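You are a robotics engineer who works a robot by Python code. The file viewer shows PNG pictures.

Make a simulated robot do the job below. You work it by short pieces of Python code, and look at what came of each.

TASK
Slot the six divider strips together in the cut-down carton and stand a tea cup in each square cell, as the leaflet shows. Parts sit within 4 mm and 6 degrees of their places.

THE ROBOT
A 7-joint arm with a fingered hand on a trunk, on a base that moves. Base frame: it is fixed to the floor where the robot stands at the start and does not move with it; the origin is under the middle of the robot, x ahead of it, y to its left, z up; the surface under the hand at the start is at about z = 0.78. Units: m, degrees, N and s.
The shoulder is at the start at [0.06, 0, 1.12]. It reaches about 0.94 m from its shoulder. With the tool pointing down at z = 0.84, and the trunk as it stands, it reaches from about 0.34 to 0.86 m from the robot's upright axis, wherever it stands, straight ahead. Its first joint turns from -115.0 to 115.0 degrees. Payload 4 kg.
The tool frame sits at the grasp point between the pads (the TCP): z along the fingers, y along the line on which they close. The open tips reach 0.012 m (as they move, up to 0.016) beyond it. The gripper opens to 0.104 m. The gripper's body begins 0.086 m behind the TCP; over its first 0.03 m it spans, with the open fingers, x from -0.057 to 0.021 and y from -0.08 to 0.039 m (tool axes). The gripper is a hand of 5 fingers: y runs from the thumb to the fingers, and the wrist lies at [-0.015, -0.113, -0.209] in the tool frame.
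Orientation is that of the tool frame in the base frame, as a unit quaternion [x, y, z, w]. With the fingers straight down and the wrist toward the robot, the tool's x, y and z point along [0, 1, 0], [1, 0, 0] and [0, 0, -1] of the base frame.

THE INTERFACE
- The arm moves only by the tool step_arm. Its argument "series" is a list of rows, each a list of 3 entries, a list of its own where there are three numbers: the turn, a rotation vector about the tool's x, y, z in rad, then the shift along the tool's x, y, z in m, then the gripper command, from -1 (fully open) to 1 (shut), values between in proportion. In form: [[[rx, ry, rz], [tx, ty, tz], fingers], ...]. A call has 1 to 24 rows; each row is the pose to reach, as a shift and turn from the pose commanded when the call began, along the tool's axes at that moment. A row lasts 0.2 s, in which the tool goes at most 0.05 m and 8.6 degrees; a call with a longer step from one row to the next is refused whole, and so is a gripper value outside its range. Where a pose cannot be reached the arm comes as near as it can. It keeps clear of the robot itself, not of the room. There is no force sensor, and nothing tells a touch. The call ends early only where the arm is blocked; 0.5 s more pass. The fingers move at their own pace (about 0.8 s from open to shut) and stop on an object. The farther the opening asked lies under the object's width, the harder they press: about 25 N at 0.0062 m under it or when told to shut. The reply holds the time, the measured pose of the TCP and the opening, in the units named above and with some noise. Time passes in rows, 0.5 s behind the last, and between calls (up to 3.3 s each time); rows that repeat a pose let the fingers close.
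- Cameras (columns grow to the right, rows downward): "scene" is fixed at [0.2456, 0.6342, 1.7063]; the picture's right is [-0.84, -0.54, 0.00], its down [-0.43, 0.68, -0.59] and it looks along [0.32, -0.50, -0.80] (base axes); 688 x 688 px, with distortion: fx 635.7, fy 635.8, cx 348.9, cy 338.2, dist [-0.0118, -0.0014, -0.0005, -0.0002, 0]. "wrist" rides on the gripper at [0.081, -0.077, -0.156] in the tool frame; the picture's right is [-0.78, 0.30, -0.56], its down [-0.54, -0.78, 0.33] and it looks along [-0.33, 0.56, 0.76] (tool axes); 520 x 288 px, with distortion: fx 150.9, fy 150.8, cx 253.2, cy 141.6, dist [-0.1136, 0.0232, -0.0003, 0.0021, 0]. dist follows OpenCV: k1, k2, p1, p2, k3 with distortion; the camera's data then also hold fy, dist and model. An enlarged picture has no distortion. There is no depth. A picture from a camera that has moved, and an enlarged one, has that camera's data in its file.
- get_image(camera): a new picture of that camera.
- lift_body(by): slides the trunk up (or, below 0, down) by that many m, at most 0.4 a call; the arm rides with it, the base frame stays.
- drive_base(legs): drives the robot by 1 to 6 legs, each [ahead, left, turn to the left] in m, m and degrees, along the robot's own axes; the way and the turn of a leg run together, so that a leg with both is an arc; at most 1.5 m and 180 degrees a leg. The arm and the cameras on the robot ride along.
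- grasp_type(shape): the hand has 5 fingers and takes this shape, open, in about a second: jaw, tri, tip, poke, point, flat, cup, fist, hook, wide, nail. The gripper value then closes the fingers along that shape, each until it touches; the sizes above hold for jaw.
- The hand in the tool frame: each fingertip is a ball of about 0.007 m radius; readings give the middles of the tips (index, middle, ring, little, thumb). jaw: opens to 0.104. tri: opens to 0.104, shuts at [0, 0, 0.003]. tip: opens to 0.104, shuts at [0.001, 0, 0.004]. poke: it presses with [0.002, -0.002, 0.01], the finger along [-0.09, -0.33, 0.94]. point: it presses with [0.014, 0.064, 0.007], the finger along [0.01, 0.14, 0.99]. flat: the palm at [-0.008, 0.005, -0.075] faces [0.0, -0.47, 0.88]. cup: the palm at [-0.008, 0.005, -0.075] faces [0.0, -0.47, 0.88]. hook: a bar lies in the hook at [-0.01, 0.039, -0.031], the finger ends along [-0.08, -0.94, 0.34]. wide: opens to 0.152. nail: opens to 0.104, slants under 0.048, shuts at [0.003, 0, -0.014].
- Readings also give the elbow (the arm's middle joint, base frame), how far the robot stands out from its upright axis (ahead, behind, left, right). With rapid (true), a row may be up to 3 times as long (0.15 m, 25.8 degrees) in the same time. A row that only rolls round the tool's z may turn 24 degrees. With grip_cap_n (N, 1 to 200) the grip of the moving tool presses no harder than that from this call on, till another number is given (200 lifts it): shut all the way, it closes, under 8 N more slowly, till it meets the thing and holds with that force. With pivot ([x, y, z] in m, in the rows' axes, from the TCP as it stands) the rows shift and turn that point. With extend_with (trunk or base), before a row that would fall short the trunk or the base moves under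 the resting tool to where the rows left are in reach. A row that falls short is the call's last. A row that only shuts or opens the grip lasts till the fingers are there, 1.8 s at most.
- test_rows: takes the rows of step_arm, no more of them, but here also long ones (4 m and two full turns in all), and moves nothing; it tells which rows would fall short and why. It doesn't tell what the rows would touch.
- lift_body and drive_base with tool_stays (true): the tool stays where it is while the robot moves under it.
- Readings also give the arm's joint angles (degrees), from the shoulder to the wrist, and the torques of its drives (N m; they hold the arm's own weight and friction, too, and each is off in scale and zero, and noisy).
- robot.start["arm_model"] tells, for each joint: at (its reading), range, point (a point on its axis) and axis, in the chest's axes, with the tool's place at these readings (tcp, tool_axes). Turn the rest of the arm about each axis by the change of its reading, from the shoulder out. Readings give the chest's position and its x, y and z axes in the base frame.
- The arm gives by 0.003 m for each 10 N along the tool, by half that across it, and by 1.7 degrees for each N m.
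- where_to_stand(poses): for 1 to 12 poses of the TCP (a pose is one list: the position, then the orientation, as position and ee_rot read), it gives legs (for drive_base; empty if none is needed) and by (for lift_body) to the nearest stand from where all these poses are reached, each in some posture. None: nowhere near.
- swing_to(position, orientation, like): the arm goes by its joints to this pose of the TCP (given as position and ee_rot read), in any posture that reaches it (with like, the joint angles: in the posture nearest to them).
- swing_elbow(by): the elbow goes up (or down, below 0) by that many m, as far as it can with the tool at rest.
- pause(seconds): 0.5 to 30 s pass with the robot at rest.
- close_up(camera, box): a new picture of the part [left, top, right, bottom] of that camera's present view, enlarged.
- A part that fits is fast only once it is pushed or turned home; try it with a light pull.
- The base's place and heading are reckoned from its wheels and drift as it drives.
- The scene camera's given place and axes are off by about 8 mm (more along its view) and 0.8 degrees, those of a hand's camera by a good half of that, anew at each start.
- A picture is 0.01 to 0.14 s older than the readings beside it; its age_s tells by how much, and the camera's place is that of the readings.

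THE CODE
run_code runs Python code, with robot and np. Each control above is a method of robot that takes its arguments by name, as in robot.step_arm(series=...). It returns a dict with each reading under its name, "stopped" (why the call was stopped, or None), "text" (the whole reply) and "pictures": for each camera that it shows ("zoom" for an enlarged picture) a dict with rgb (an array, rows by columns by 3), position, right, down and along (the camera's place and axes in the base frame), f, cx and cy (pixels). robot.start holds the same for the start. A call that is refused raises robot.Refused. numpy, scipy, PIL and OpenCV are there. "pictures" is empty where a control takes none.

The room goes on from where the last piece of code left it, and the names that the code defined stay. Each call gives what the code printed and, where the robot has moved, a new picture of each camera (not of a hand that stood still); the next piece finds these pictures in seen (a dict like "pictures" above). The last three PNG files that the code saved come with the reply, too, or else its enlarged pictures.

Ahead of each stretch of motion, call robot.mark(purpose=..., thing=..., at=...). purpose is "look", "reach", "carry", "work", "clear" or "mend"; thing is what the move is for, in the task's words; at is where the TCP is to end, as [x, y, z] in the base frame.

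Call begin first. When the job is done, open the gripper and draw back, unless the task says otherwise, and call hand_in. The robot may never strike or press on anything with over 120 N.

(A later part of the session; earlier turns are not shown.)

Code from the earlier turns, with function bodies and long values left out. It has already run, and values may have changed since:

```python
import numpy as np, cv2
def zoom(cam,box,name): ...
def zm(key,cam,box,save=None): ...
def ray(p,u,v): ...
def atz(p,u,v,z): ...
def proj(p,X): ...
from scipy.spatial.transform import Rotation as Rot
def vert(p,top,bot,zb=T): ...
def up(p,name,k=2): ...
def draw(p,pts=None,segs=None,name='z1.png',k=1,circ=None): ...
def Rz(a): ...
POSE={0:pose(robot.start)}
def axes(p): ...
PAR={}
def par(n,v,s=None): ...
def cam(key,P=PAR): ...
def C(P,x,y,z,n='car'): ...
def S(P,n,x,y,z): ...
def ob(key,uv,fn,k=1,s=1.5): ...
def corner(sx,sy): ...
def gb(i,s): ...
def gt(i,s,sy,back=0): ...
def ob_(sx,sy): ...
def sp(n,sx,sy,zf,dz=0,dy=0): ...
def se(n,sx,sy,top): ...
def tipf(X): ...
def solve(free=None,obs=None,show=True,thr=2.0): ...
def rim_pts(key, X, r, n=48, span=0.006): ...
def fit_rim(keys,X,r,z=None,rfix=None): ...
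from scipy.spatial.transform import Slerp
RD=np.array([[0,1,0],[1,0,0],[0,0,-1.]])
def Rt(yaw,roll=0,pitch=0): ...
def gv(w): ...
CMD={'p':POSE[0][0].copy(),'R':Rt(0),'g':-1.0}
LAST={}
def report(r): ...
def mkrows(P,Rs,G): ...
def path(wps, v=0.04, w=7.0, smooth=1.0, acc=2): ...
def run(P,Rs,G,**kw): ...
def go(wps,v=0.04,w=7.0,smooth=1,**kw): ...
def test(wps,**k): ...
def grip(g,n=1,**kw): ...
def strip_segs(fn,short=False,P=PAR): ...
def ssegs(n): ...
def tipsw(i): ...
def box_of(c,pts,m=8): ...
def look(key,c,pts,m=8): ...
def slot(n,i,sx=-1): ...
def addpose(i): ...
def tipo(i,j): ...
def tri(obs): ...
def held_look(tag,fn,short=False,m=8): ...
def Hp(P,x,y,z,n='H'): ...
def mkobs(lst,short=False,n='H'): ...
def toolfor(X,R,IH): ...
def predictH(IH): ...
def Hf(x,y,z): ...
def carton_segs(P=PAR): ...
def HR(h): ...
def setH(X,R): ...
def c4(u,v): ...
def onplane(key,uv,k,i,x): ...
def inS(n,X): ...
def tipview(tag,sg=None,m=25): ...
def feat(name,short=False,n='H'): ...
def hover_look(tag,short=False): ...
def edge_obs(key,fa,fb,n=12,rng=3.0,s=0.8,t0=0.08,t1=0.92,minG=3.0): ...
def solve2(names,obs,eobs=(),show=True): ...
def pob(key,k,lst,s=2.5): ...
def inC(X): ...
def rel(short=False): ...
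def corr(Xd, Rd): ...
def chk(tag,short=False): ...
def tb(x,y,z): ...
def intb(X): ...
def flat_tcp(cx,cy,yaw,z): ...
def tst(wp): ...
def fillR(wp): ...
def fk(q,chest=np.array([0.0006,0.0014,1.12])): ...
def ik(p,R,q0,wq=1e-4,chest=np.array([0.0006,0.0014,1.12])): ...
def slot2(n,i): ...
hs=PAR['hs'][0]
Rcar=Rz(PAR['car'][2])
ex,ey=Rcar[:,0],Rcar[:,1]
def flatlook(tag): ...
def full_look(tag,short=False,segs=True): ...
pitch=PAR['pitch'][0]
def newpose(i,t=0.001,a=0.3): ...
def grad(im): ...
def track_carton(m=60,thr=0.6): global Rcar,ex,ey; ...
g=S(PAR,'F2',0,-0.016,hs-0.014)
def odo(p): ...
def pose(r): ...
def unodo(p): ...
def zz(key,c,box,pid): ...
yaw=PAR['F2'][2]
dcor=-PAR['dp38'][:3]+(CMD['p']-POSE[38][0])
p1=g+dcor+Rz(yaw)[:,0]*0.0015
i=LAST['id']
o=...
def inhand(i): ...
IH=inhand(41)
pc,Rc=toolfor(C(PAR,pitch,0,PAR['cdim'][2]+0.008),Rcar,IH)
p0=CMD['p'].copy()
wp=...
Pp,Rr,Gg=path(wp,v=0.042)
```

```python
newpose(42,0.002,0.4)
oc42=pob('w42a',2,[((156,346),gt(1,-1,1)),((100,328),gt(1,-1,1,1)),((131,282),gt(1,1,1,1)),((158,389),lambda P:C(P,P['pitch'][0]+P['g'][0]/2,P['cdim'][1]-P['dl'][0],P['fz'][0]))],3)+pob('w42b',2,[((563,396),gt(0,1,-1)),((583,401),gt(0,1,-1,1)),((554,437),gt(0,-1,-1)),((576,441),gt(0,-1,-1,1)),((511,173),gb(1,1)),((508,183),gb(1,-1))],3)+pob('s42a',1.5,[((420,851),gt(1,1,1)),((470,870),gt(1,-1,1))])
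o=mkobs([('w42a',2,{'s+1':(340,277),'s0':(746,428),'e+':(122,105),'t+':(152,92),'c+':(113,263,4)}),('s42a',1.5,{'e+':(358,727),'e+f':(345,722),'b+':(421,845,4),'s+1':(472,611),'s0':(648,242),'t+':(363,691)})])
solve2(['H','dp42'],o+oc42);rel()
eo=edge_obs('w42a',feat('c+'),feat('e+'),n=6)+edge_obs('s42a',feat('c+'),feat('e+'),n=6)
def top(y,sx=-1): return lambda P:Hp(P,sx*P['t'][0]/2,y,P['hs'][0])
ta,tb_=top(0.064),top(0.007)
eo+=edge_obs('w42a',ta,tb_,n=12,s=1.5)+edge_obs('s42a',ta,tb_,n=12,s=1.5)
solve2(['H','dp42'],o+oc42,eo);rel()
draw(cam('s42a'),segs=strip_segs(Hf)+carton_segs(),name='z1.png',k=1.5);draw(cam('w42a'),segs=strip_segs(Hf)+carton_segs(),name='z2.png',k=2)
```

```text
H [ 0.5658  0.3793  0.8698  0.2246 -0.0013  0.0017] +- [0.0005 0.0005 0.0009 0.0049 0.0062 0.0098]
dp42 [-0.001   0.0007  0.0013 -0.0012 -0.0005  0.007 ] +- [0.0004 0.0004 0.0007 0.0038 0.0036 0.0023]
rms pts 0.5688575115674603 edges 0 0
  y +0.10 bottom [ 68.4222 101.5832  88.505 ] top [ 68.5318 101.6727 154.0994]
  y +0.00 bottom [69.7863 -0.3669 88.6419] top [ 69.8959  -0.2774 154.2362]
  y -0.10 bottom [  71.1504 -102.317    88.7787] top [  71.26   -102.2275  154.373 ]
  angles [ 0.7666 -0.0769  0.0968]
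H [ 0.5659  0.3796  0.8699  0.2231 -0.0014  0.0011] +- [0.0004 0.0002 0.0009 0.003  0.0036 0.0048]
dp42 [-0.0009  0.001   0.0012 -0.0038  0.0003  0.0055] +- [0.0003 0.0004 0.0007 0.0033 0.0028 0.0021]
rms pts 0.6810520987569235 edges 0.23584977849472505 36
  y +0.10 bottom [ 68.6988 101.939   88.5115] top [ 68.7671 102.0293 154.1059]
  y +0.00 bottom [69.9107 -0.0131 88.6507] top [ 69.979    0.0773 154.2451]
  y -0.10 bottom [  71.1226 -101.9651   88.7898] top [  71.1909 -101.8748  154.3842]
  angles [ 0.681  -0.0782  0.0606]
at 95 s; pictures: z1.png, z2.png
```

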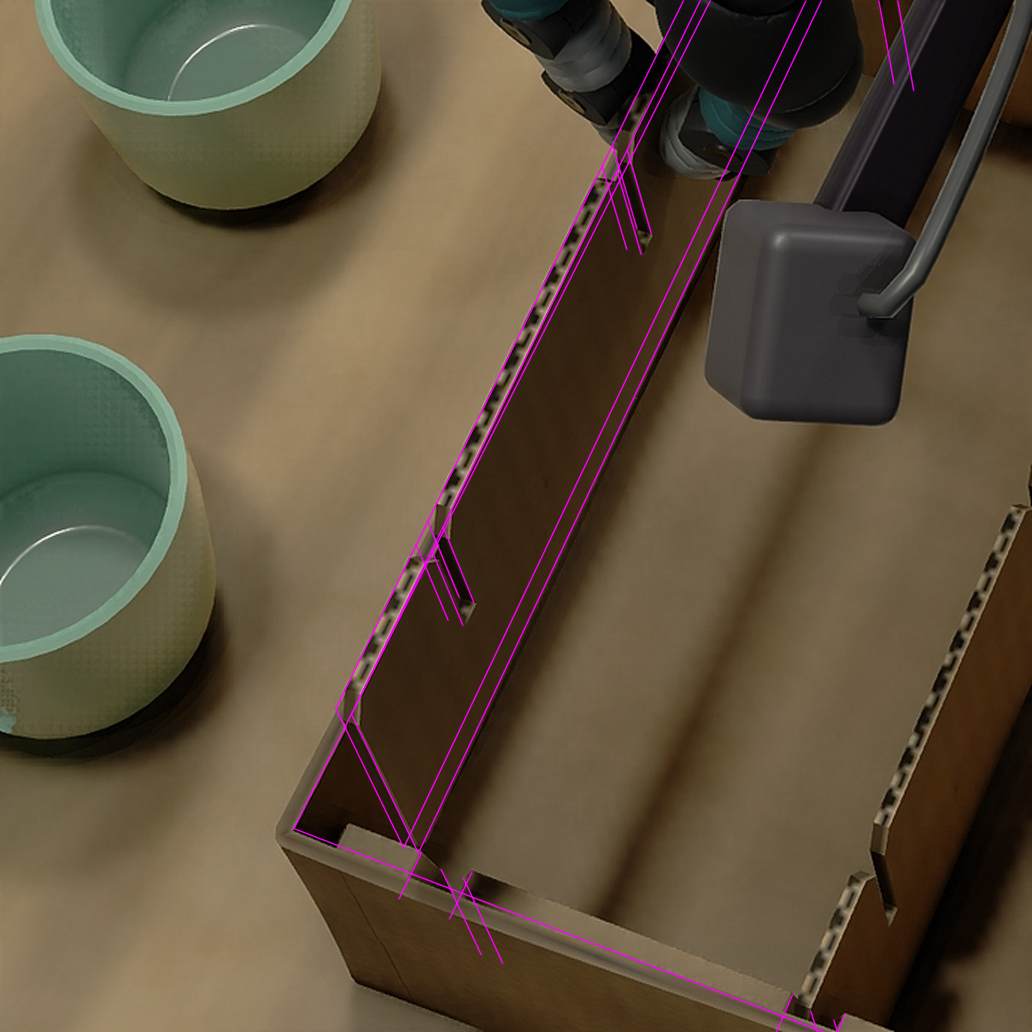

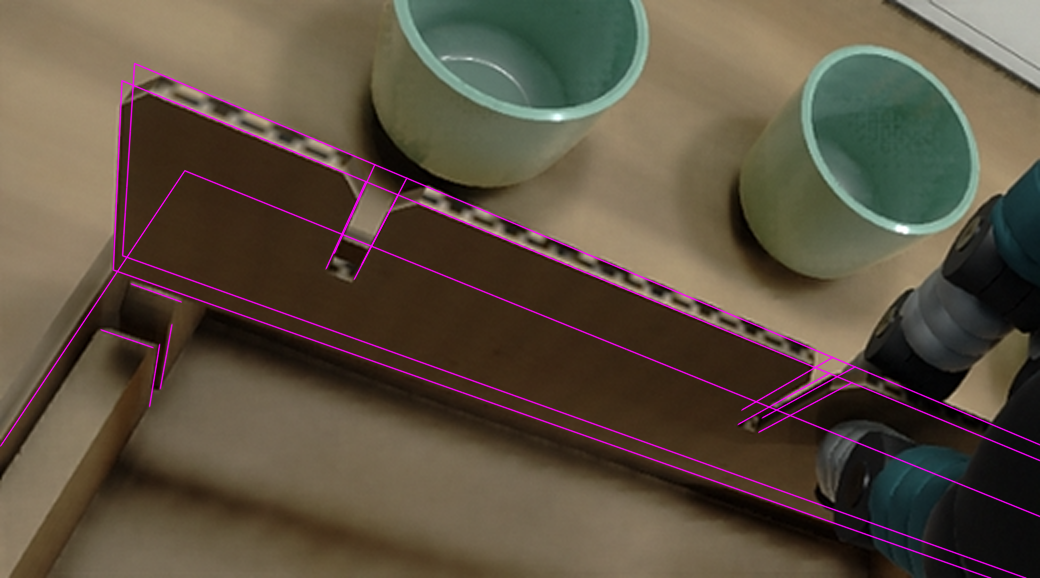

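```python
def inhand0(i):
    p,R=POSE[i]; return R.T@(PAR['H'][:3]-p),R.T@HR(PAR['H'])
IH=inhand0(42)
p1,R1=corr(C(PAR,pitch,0,0.0805),Rcar)
r=go([(p1,R1,None,0.004)])
predictH(IH);rel()
p2,_=corr(C(PAR,pitch,0,0.062),HR(PAR['H']))
r=go([(p2,None,None,0.005)])
predictH(IH);track_carton(thr=0.75);rel()
i=LAST['id'];par('dp%d'%i,PAR['dp42'].copy(),[0.001]*3+[np.radians(0.3)]*3)
chk('44')
```

```text
id 43 t 96.6 pos [0.5739 0.3643 0.9134] err mm [-1.4731 -0.1402  0.1097] rot err [0.0478 0.2327 0.003 ] gap 0.0 stopped None
 tips [[0.0027, 0.0035, 0.0038], [-0.0072, -0.0025, -0.0573], [-0.0248, -0.0046, -0.0634], [-0.0374, -0.0055, -0.0691], [0.0, -0.01, 0.003]] 
 q [-36.6, 59.6, 47.4, 82.9, 86.2, -66.3, -66.3] tq [-0.38, -20.54, 4.49, -5.12, -0.61, -0.34, 0.02]
  y +0.10 bottom [ 71.0249 102.4138  80.7579] top [ 71.213  102.5359 146.3521]
  y +0.00 bottom [70.5069  0.456  80.9493] top [ 70.6951   0.5781 146.5434]
  y -0.10 bottom [  69.989  -101.5019   81.1406] top [  70.1771 -101.3797  146.7347]
  angles [-0.2911 -0.1075  0.1638]
id 44 t 98.0 pos [0.5738 0.3629 0.8952] err mm [-2.2219 -1.2125  0.859 ] rot err [0.1315 0.1545 0.0046] gap 0.0 stopped None
 tips [[0.0027, 0.0035, 0.0038], [-0.0072, -0.0025, -0.0573], [-0.0248, -0.0046, -0.0634], [-0.0374, -0.0055, -0.0691], [0.0, -0.01, 0.003]] 
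 q [-37.1, 61.4, 46.2, 82.8, 84.6, -65.4, -64.5] tq [-0.37, -20.83, 4.58, -4.71, -0.79, -0.2, 0.04]
cB [ 15.5 -13.3] 0.94 | cC [22.9 -6.5] 0.94 | cC [24.  -9.1] 0.98 | cD [ 26.  -14.1] 0.98 | cD [23.1 -9.8] 0.76 | 
carton shift from start mm/deg [-2.63  -3.126] 0.37867740564998387 5
  y +0.10 bottom [ 69.8403 102.777   62.6883] top [ 69.9206 102.8247 128.2827]
  y +0.00 bottom [69.9551  0.8178 62.7623] top [ 70.0354   0.8655 128.3567]
  y -0.10 bottom [  70.0699 -101.1415   62.8363] top [  70.1501 -101.0938  128.4307]
  angles [ 0.0645 -0.0416  0.0702]
at 98 s; pictures: scene, wrist, z1.png, z2.png
```

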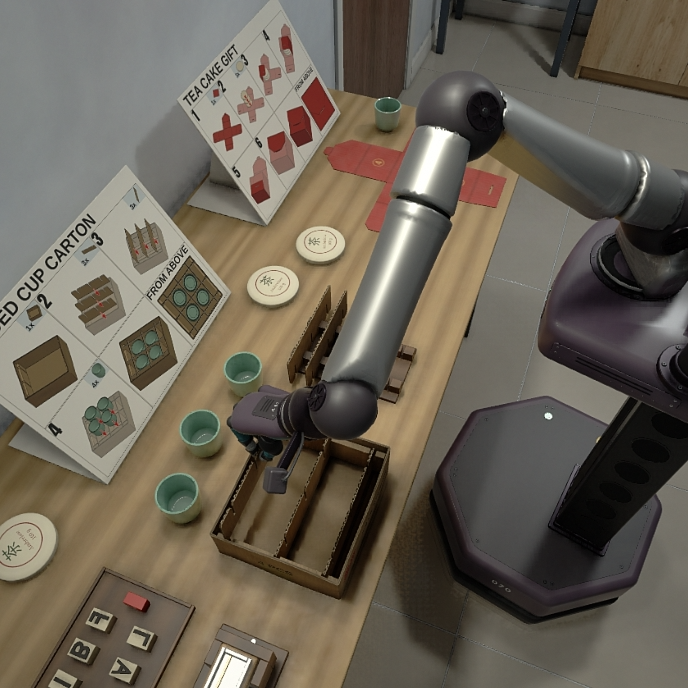

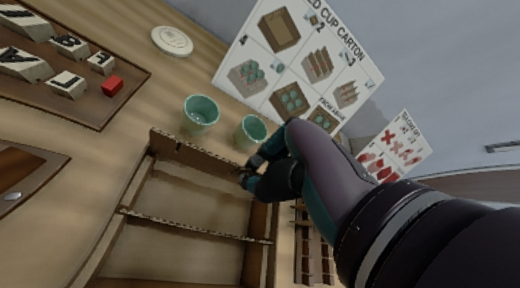

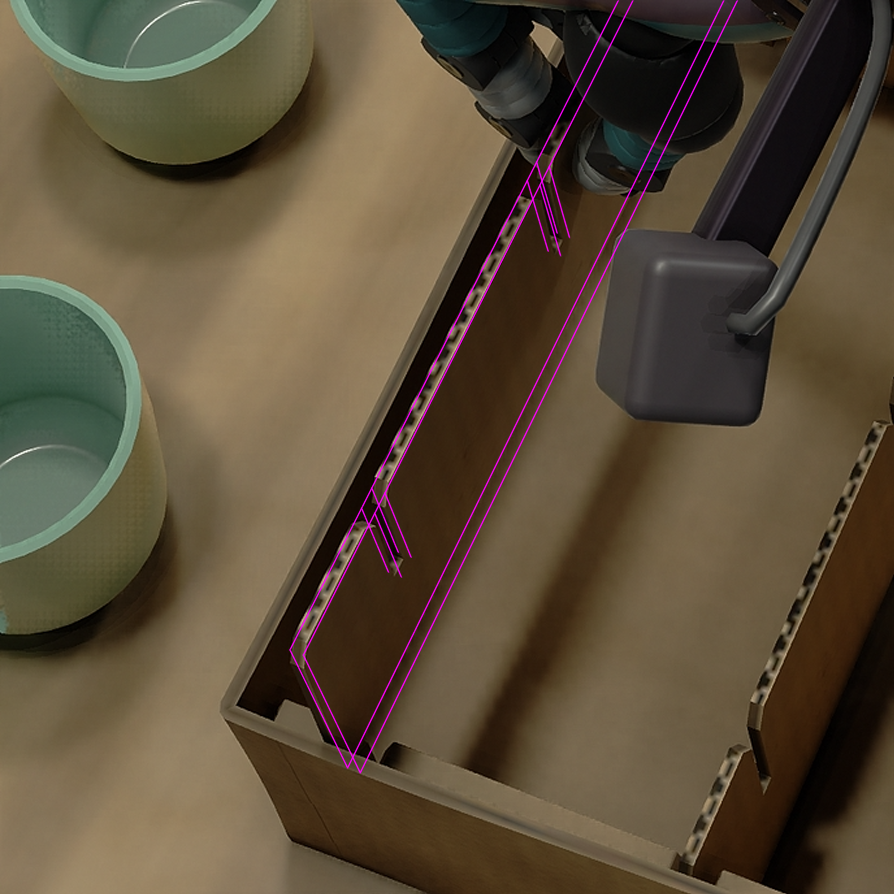

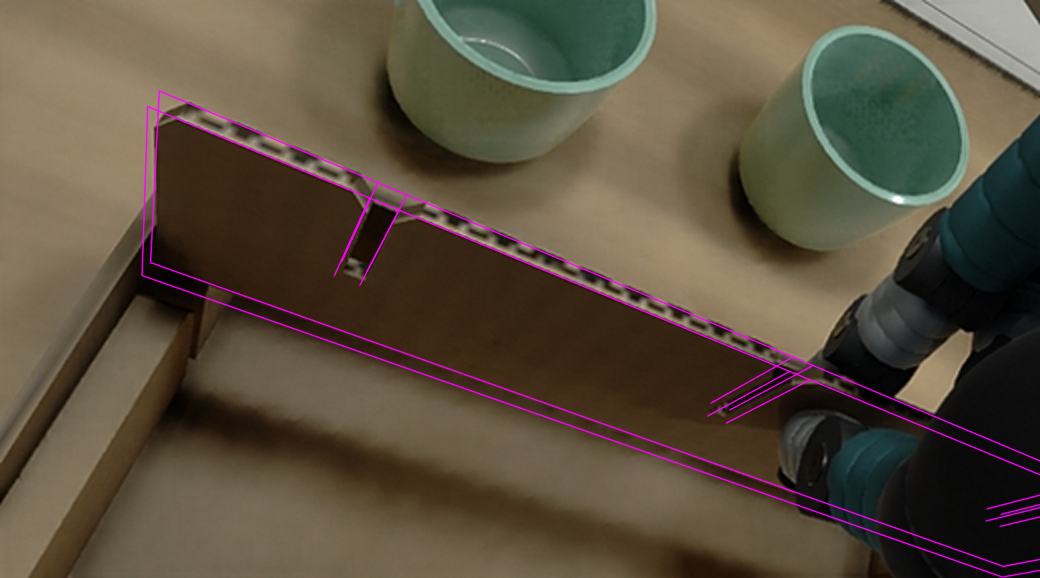

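```python
p1=CMD['p']+[0,0,-0.033]+ex*0.0002
r=go([(p1,None,None,0.006)])
predictH(IH);track_carton(thr=0.75);rel()
i=LAST['id'];par('dp%d'%i,PAR['dp42'].copy(),[0.001]*3+[np.radians(0.3)]*3)
chk('45')
```

```text
id 45 t 99.8 pos [0.5755 0.3638 0.8616] err mm [-0.7166 -0.3555  0.259 ] rot err [0.0533 0.0708 0.0004] gap 0.0 stopped None
 tips [[0.0027, 0.0035, 0.0038], [-0.0072, -0.0025, -0.0573], [-0.0248, -0.0046, -0.0634], [-0.0374, -0.0055, -0.0691], [0.0, -0.01, 0.003]] 
 q [-38.2, 64.8, 44.2, 82.2, 81.9, -64.0, -61.7] tq [-0.33, -21.27, 4.58, -4.87, -0.79, -0.32, 0.02]
cA [50.  37.5] 0.45 | cB [ 15.5 -13. ] 0.94 | cC [22.9 -6.5] 0.94 | cC [24.  -9.1] 0.97 | cD [ 26.  -14.1] 0.99 | cD [23.1 -9.9] 0.78 | 
carton shift from start mm/deg [-2.6366 -3.1162] 0.37240481799729735 5
  y +0.10 bottom [ 71.752  103.2239  28.8891] top [ 71.7567 103.3787  94.4834]
  y +0.00 bottom [71.8702  1.2649 29.1297] top [71.8749  1.4197 94.724 ]
  y -0.10 bottom [  71.9884 -100.6941   29.3704] top [  71.9931 -100.5392   94.9647]
  angles [ 0.0664 -0.1352  0.0042]
at 100 s; pictures: scene, wrist, z1.png, z2.png
```

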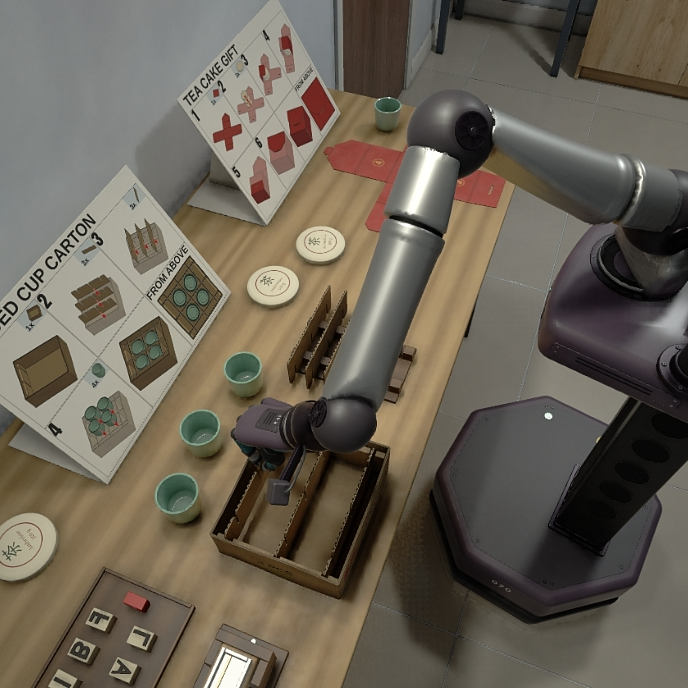

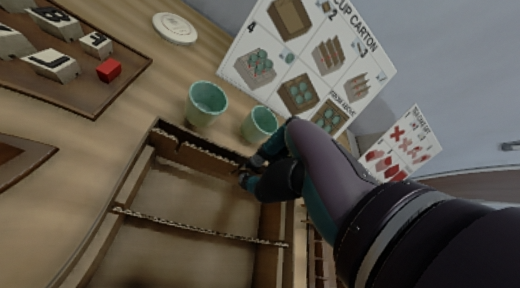

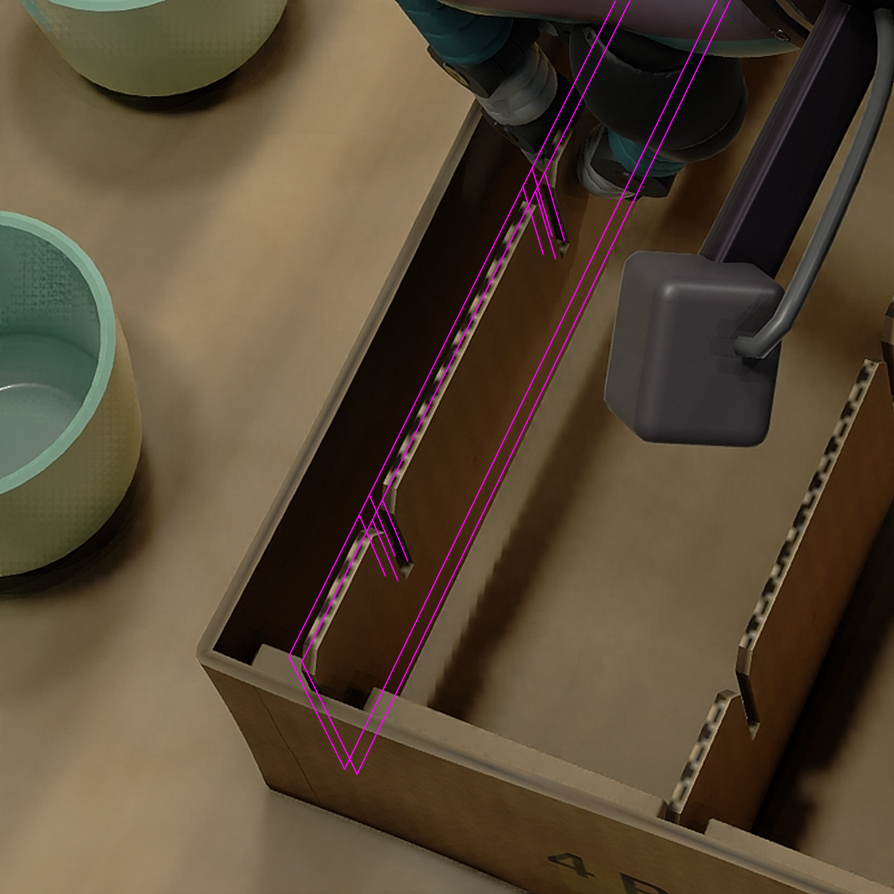

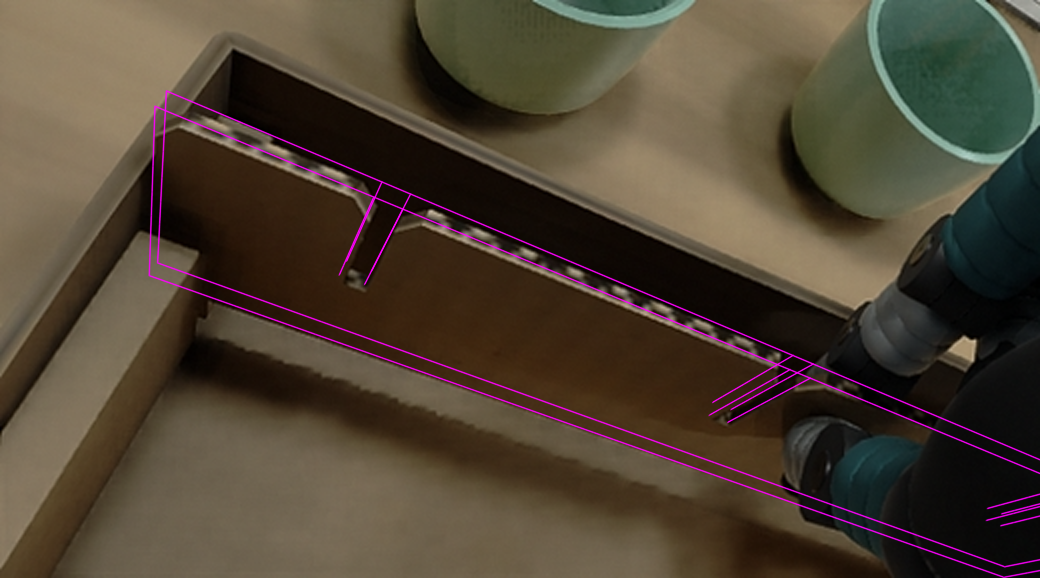

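```python
p0=CMD['p'].copy()
robot.mark(purpose='clear',thing='third divider strip, in the far grooves',at=(p0+[0,0,0.05]).tolist())
r=run([p0+[0,0,0.002],p0+[0,0,0.005]-ex*0.001,p0+[0,0,0.009]-ex*0.002,p0+[0,0,0.016]-ex*0.003,p0+[0,0,0.032]-ex*0.003],[CMD['R']]*5,[1,gv(0.009),gv(0.009),gv(0.009),gv(0.009)])
def rack_g(n): return S(PAR,n,0.0012,-0.022,hs-0.013)
g=rack_g('R3');yaw=PAR['R3'][2]
robot.mark(purpose='reach',thing='first slots-down divider strip in the rack',at=g.tolist())
wp=[(CMD['p']+[0,-0.03,0.025],None,gv(0.014)),(g+[0,0.02,0.07],Rt(yaw),None),(g+[0,0,0.030],None,None,0.018)]
r=go(wp,v=0.04)
track_carton(thr=0.75)
def seat_segs():
    sg=[]
    for k in(-1,0,1): sg+=strip_segs(lambda x,y,z:C(PAR,k*pitch+x,y,z+PAR['fz'][0]))
    return sg
look('s47b','scene',[C(PAR,x,y,z) for x in(-0.09,0.09) for y in(-0.1,0.1) for z in(0,0.07)],4);draw(cam('s47b'),name='z3.png',k=1.5)
def rack_look(tag,n):
    tw=tipsw(LAST['id'])[[0,4]]
    look('s'+tag,'scene',list(tw),30);draw(cam('s'+tag),circ=[(t,0.007) for t in tw],name='z1.png',k=1.3)
    look('w'+tag,'wrist',list(tw)+[S(PAR,n,0,0.09,0),S(PAR,n,0,0.09,hs)],10);draw(cam('w'+tag),circ=[(t,0.007) for t in tw],segs=ssegs(n),name='z2.png',k=2)
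    print([Rz(PAR[n][2]).T@(t-S(PAR,n,0,0,hs)) for t in tw])
rack_look('47a','R3')
```

```text
id 46 t 101.3 pos [0.5721 0.3633 0.8935] err mm [-1.18   -0.2404  0.159 ] rot err [0.0533 0.0708 0.0004] gap 0.0104 stopped None
 tips [[0.0006, 0.0119, 0.0031], [-0.0085, -0.0046, -0.0468], [-0.0255, -0.0061, -0.0571], [-0.0363, -0.0078, -0.0625], [0.0, -0.0129, 0.003]] 
 q [-37.3, 61.4, 46.0, 83.1, 84.6, -65.4, -64.1] tq [0.22, -21.61, 5.08, -4.98, -0.62, -0.37, -0.06]
id 47 t 104.2 pos [0.6055 0.0713 0.8728] err mm [-1.8629 -0.4205  1.2681] rot err [-0.      0.      0.0565] gap 0.0132 stopped None
 tips [[0.0011, 0.013, 0.004], [-0.0091, -0.0037, -0.0469], [-0.0249, -0.0072, -0.0559], [-0.0376, -0.0079, -0.0616], [0.0004, -0.0156, 0.0027]] 
 q [4.4, 44.4, 43.9, 124.9, 59.2, -40.1, -56.8] tq [0.28, -14.13, 3.36, -2.76, -0.46, -0.52, 0.03]
cA [15.1 -7.2] 0.98 | cB [ 16.8 -12.9] 0.97 | cC [23.8 -6.9] 0.99 | cC [24.7 -9.1] 0.96 | cD [ 26.6 -14.1] 0.96 | cD [ 24.1 -10.8] 0.79 | 
carton shift from start mm/deg [-2.8001 -3.1941] 0.35206319572536626 6
[array([ 0.0123, -0.0209,  0.0143]), array([-0.0163, -0.0217,  0.0156])]
at 104 s; pictures: scene, wrist, z3.png, z1.png, z2.png
```

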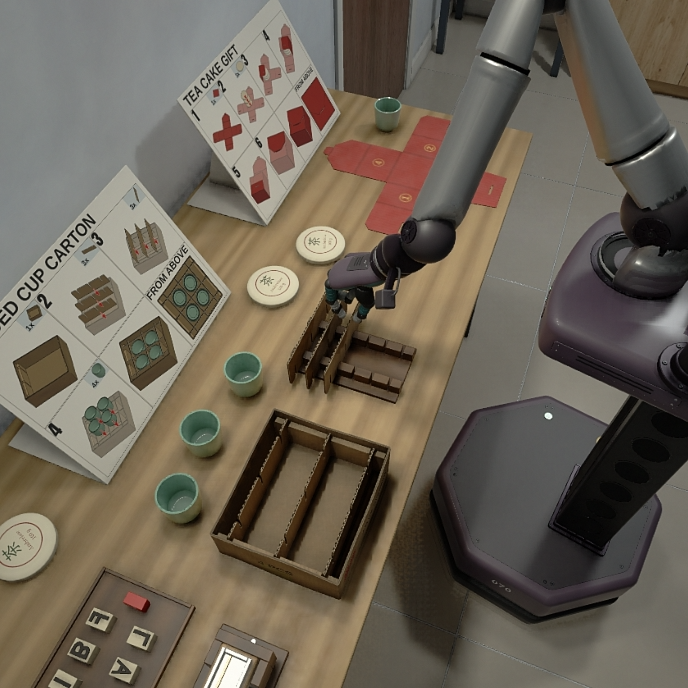

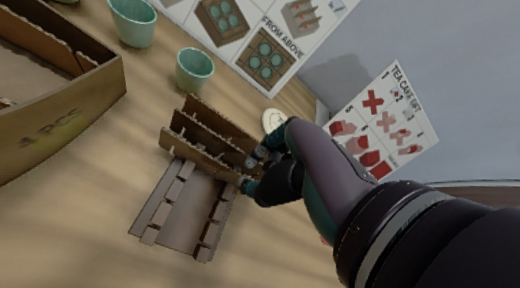

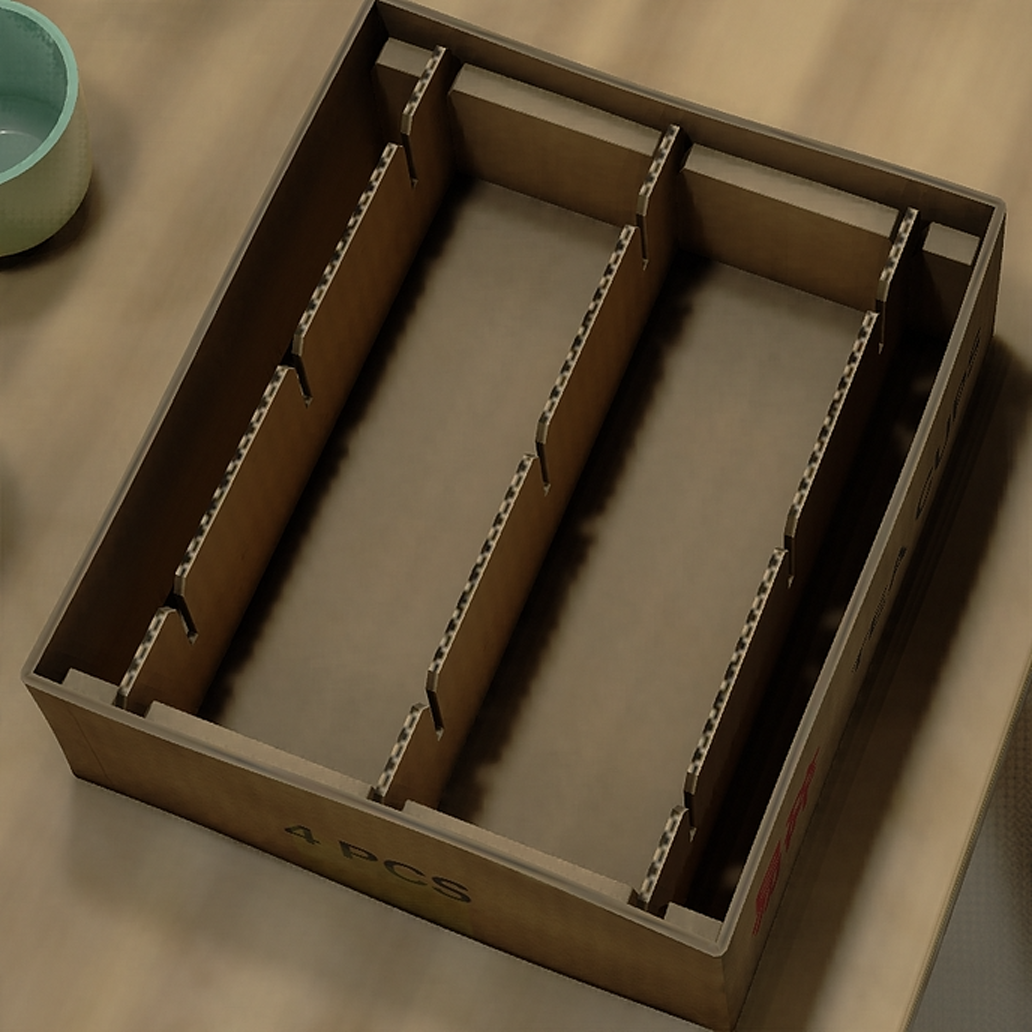

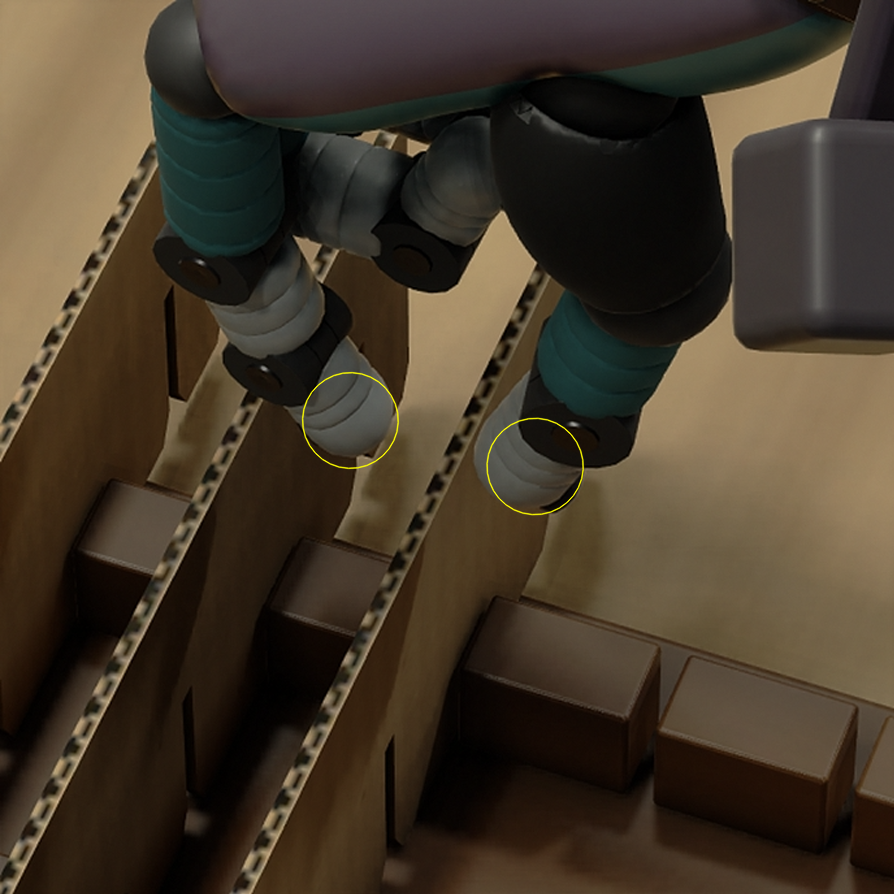

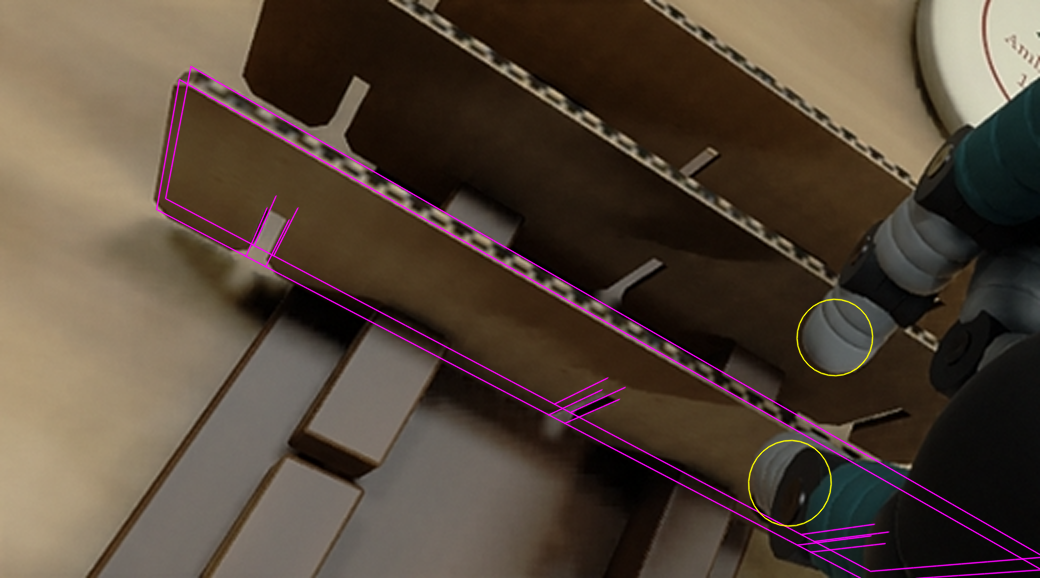

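```python
setH(C(PAR,0,0,0),Rcar)
for k,uvs in [(1,[(195,638),(309,402),(415,183)]),(0,[(440,735),(547,490),(645,264)]),(-1,[(693,834),(791,585),(881,348)])]:
    print(k,[np.round(np.array(uv)-((proj(cam('s47b'),C(PAR,k*pitch-0.0014,j*pitch,PAR['fz'][0]+PAR['sd'][0]))[0]+0.5)*1.5-0.5),1) for uv,j in zip(uvs,(1,0,-1))])
def take(n,dx,dz,tag):
    e=Rz(PAR[n][2])[:,0];p1=CMD['p']+e*dx+[0,0,dz]
    go([(p1+[0,0,0.018],None,None),(p1,None,None)],v=0.01)
    grip(1,1,grip_cap_n=5)
    robot.mark(purpose='carry',thing=tag[0],at=tag[1].tolist())
    p0=CMD['p'].copy()
    run([p0+[0,0,z] for z in(0.003,0.008,0.015,0.024,0.034,0.040)],[CMD['R']]*6,[1]*6)
    setH(S(PAR,n,0,0,0.04),Rz(PAR[n][2]))
take('R3',0.0015,-0.031,('first slots-down divider strip, across the middle slots',C(PAR,0.022,0,0.057)))
full_look('50a',short=True,segs=False)
```

```text
1 [array([ 1. , -4.4]), array([-0.1, -3.5]), array([-0.2, -4.1])]
0 [array([ 0.6, -2. ]), array([ 0.9, -2.3]), array([ 0.6, -3.1])]
-1 [array([-0.1, -0.8]), array([0.1, 3. ]), array([ 0.2, -1.6])]
id 48 t 105.7 pos [0.6083 0.0704 0.8416] err mm [-0.5349 -1.6185  1.0681] rot err [-0.      0.      0.0565] gap 0.0132 stopped None
 tips [[0.0011, 0.013, 0.004], [-0.0091, -0.0037, -0.0469], [-0.0249, -0.0072, -0.0559], [-0.0376, -0.0079, -0.0616], [0.0004, -0.0156, 0.0027]] 
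 q [3.8, 51.0, 42.5, 123.6, 52.6, -43.6, -53.3] tq [-0.4, -14.98, 3.52, -2.33, -0.5, -0.55, 0.0]
id 49 t 107.0 pos [0.6084 0.0706 0.8413] err mm [-0.4346 -1.4186  0.7681] rot err [-0.      0.      0.0565] gap 0.0 stopped None
 tips [[0.0003, 0.006, 0.0039], [-0.0093, -0.0039, -0.0494], [-0.0253, -0.0073, -0.0581], [-0.0355, -0.0081, -0.0639], [-0.0002, -0.0088, 0.0027]] 
 q [3.7, 51.1, 42.5, 123.6, 52.6, -43.6, -53.3] tq [-0.02, -15.09, 3.99, -2.21, -0.39, -0.54, -0.02]
id 50 t 108.7 pos [0.6075 0.0713 0.8798] err mm [-1.3337 -0.7174 -0.7319] rot err [-0.      0.      0.0565] gap 0.0 stopped None
 tips [[0.0003, 0.006, 0.0039], [-0.009, -0.0015, -0.0566], [-0.0254, -0.0055, -0.0644], [-0.0377, -0.0064, -0.069], [-0.0002, -0.0088, 0.0027]] 
 q [4.5, 42.9, 44.1, 124.6, 61.3, -39.0, -58.4] tq [0.4, -14.52, 3.64, -3.63, -0.29, -0.33, -0.06]
at 109 s; pictures: scene, wrist, z1.png, z2.png
```

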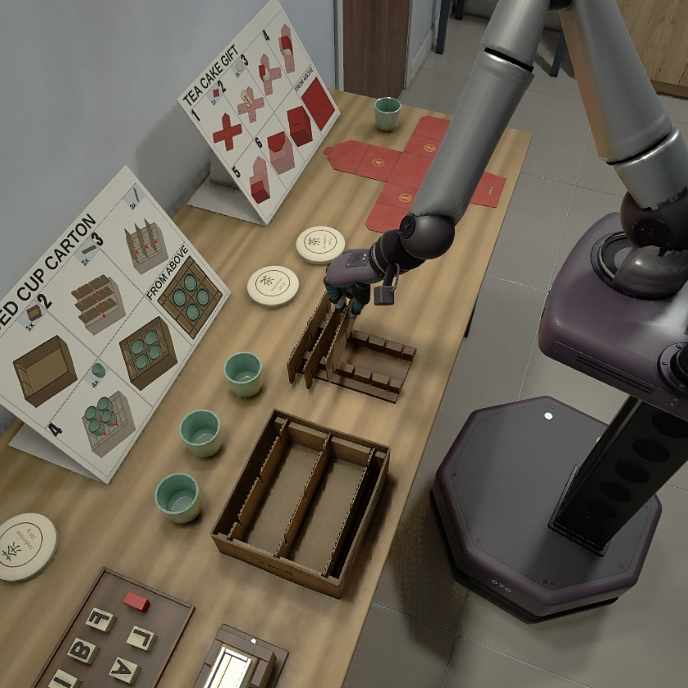

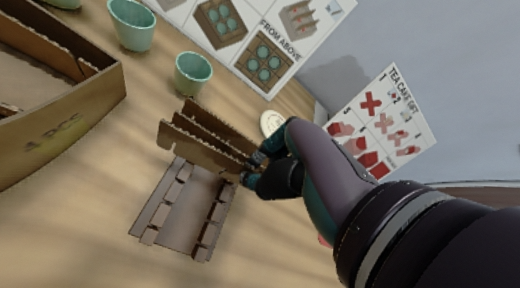

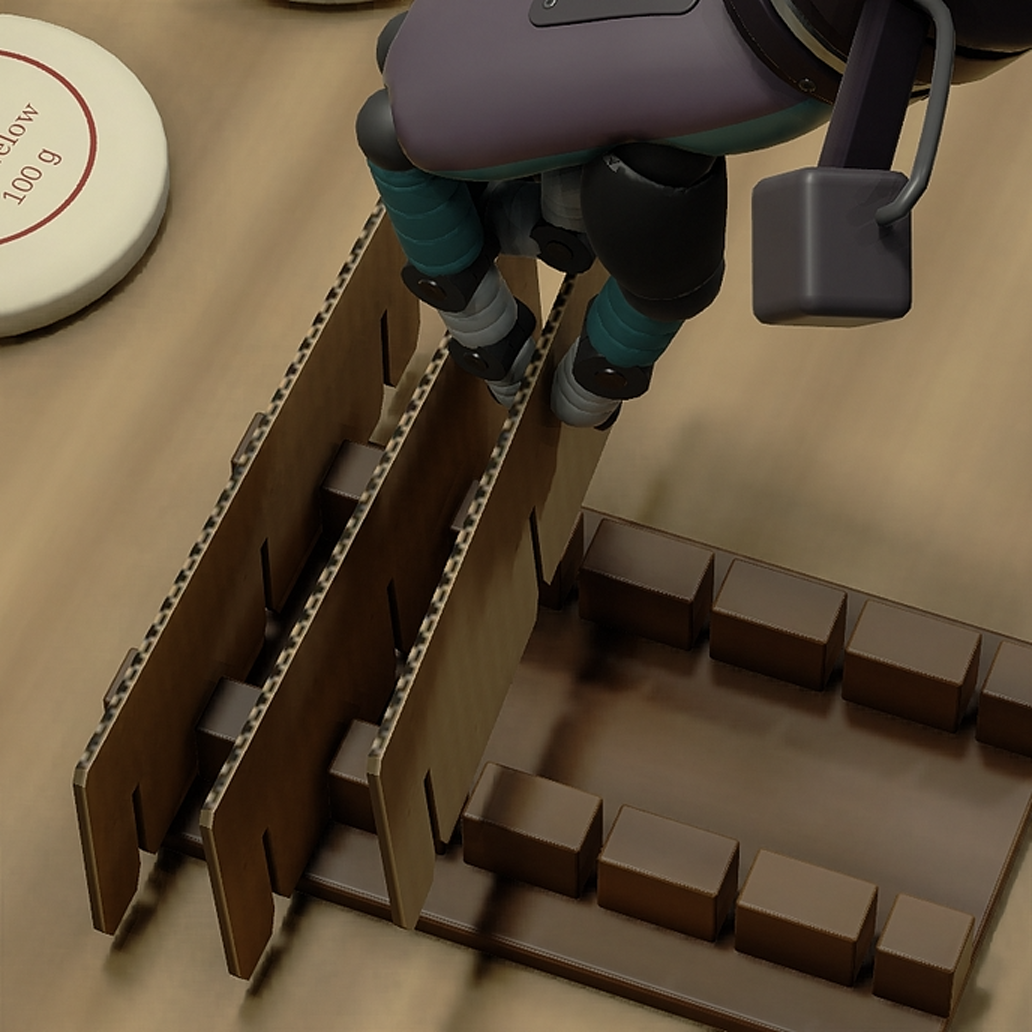

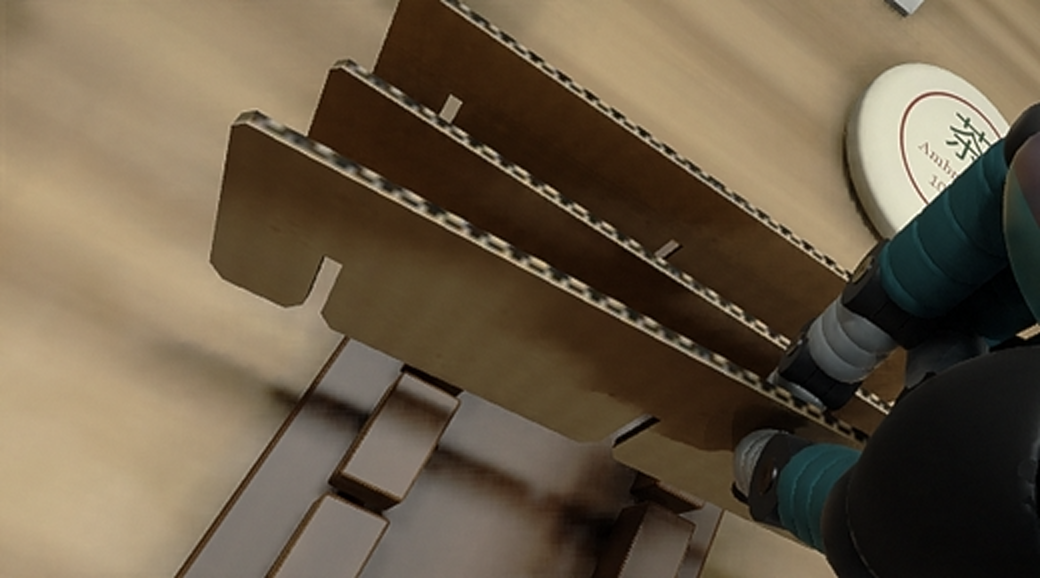

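```python
o=mkobs([('w50a',2,{'s+1':(333,261),'s0':(652,419),'e+':(232,126),'t+':(246,121),'c+':(210,260),'b+':(222,277)}),('s50a',1.5,{'e+':(379,777),'e+f':(367,773),'b+':(415,929),'s+1':(427,775),'s0':(532,513)})],short=True)
solve2(['H'],o);print(np.degrees(PAR['H'][3:]))
IH=inhand0(50); print(IH[0],np.degrees(Rot.from_matrix(RD@IH[1]).as_rotvec()))
def Rx_(): return Rz(PAR['car'][2]+np.pi/2)
def carry_cross(j,IH):
    pc,Rc=toolfor(C(PAR,0,j*pitch,PAR['cdim'][2]+0.007),Rx_(),IH)
    p0=CMD['p'].copy();sl=Slerp([0,1],Rot.from_matrix([CMD['R'],Rc]))
    mid=p0*0.25+pc*0.75;mid[2]=0.945
    wp=[(np.r_[p0[:2]+[-0.006,0.004],0.925],None,None,0.022),(np.r_[p0[:2]*0.85+pc[:2]*0.15,0.942],sl(0.1).as_matrix(),None),(mid,sl(0.85).as_matrix(),None),(pc+[0,0,0.018],Rc,None),(pc,Rc,None,0.012)]
    print(test(wp,v=0.035,w=7));return go(wp,v=0.035,w=7)
r=carry_cross(0,IH)
predictH(IH)
def cross_look(tag,segs=False):
    sg=strip_segs(Hf,True) if segs else None
    pts=[Hf(0,y,z) for y in(-0.09,0.09) for z in(-0.03,hs)]
    look('s'+tag+'a','scene',pts,8);draw(cam('s'+tag+'a'),name='z1.png',k=1.5,segs=sg)
    look('w'+tag+'a','wrist',[Hf(0,0.09,0),Hf(0,0.09,hs),Hf(0,-0.02,0),Hf(0,-0.02,hs),Hf(0,0.07,-0.05),Hf(0,0,-0.05)],10);draw(cam('w'+tag+'a'),name='z2.png',k=2,segs=sg)
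cross_look('51')
look('w51b','wrist',[C(PAR,-0.08,-0.1,0.07),C(PAR,0.08,-0.1,0.07),C(PAR,-0.08,-0.05,0.03),C(PAR,0.08,-0.05,0.03)],6);draw(cam('w51b'),name='z3.png',k=2)
```

```text
H [ 0.5993  0.0912  0.8268  0.2453 -0.0158  0.0645] +- [0.0006 0.0003 0.0006 0.0067 0.006  0.0084]
rms pts 0.7003853162287778 edges 0 0
[14.0522 -0.9026  3.6961]
[ 0.0212 -0.0041  0.053 ] [-0.9887  3.6742  2.6524]
every row is in reach
fingertips at the last pose, as now bent (base frame): [[0.512, 0.377, 0.915], [0.525, 0.367, 0.976], [0.542, 0.366, 0.982], [0.554, 0.367, 0.987], [0.516, 0.364, 0.916]]
id 51 t 113.6 pos [0.5182 0.3673 0.919 ] err mm [-1.4315 -0.611  -0.0684] rot err [-0.1214  0.1152  0.1585] gap 0.0 stopped None
 tips [[0.0003, 0.006, 0.0039], [-0.009, -0.0015, -0.0566], [-0.0254, -0.0055, -0.0644], [-0.0377, -0.0064, -0.069], [-0.0002, -0.0088, 0.0027]] 
 q [-35.5, 48.4, 21.8, 86.6, 37.2, 26.4, -83.1] tq [0.15, -19.83, 3.43, -6.64, 0.48, -0.09, -0.05]
at 114 s; pictures: scene, wrist, z1.png, z2.png, z3.png
```

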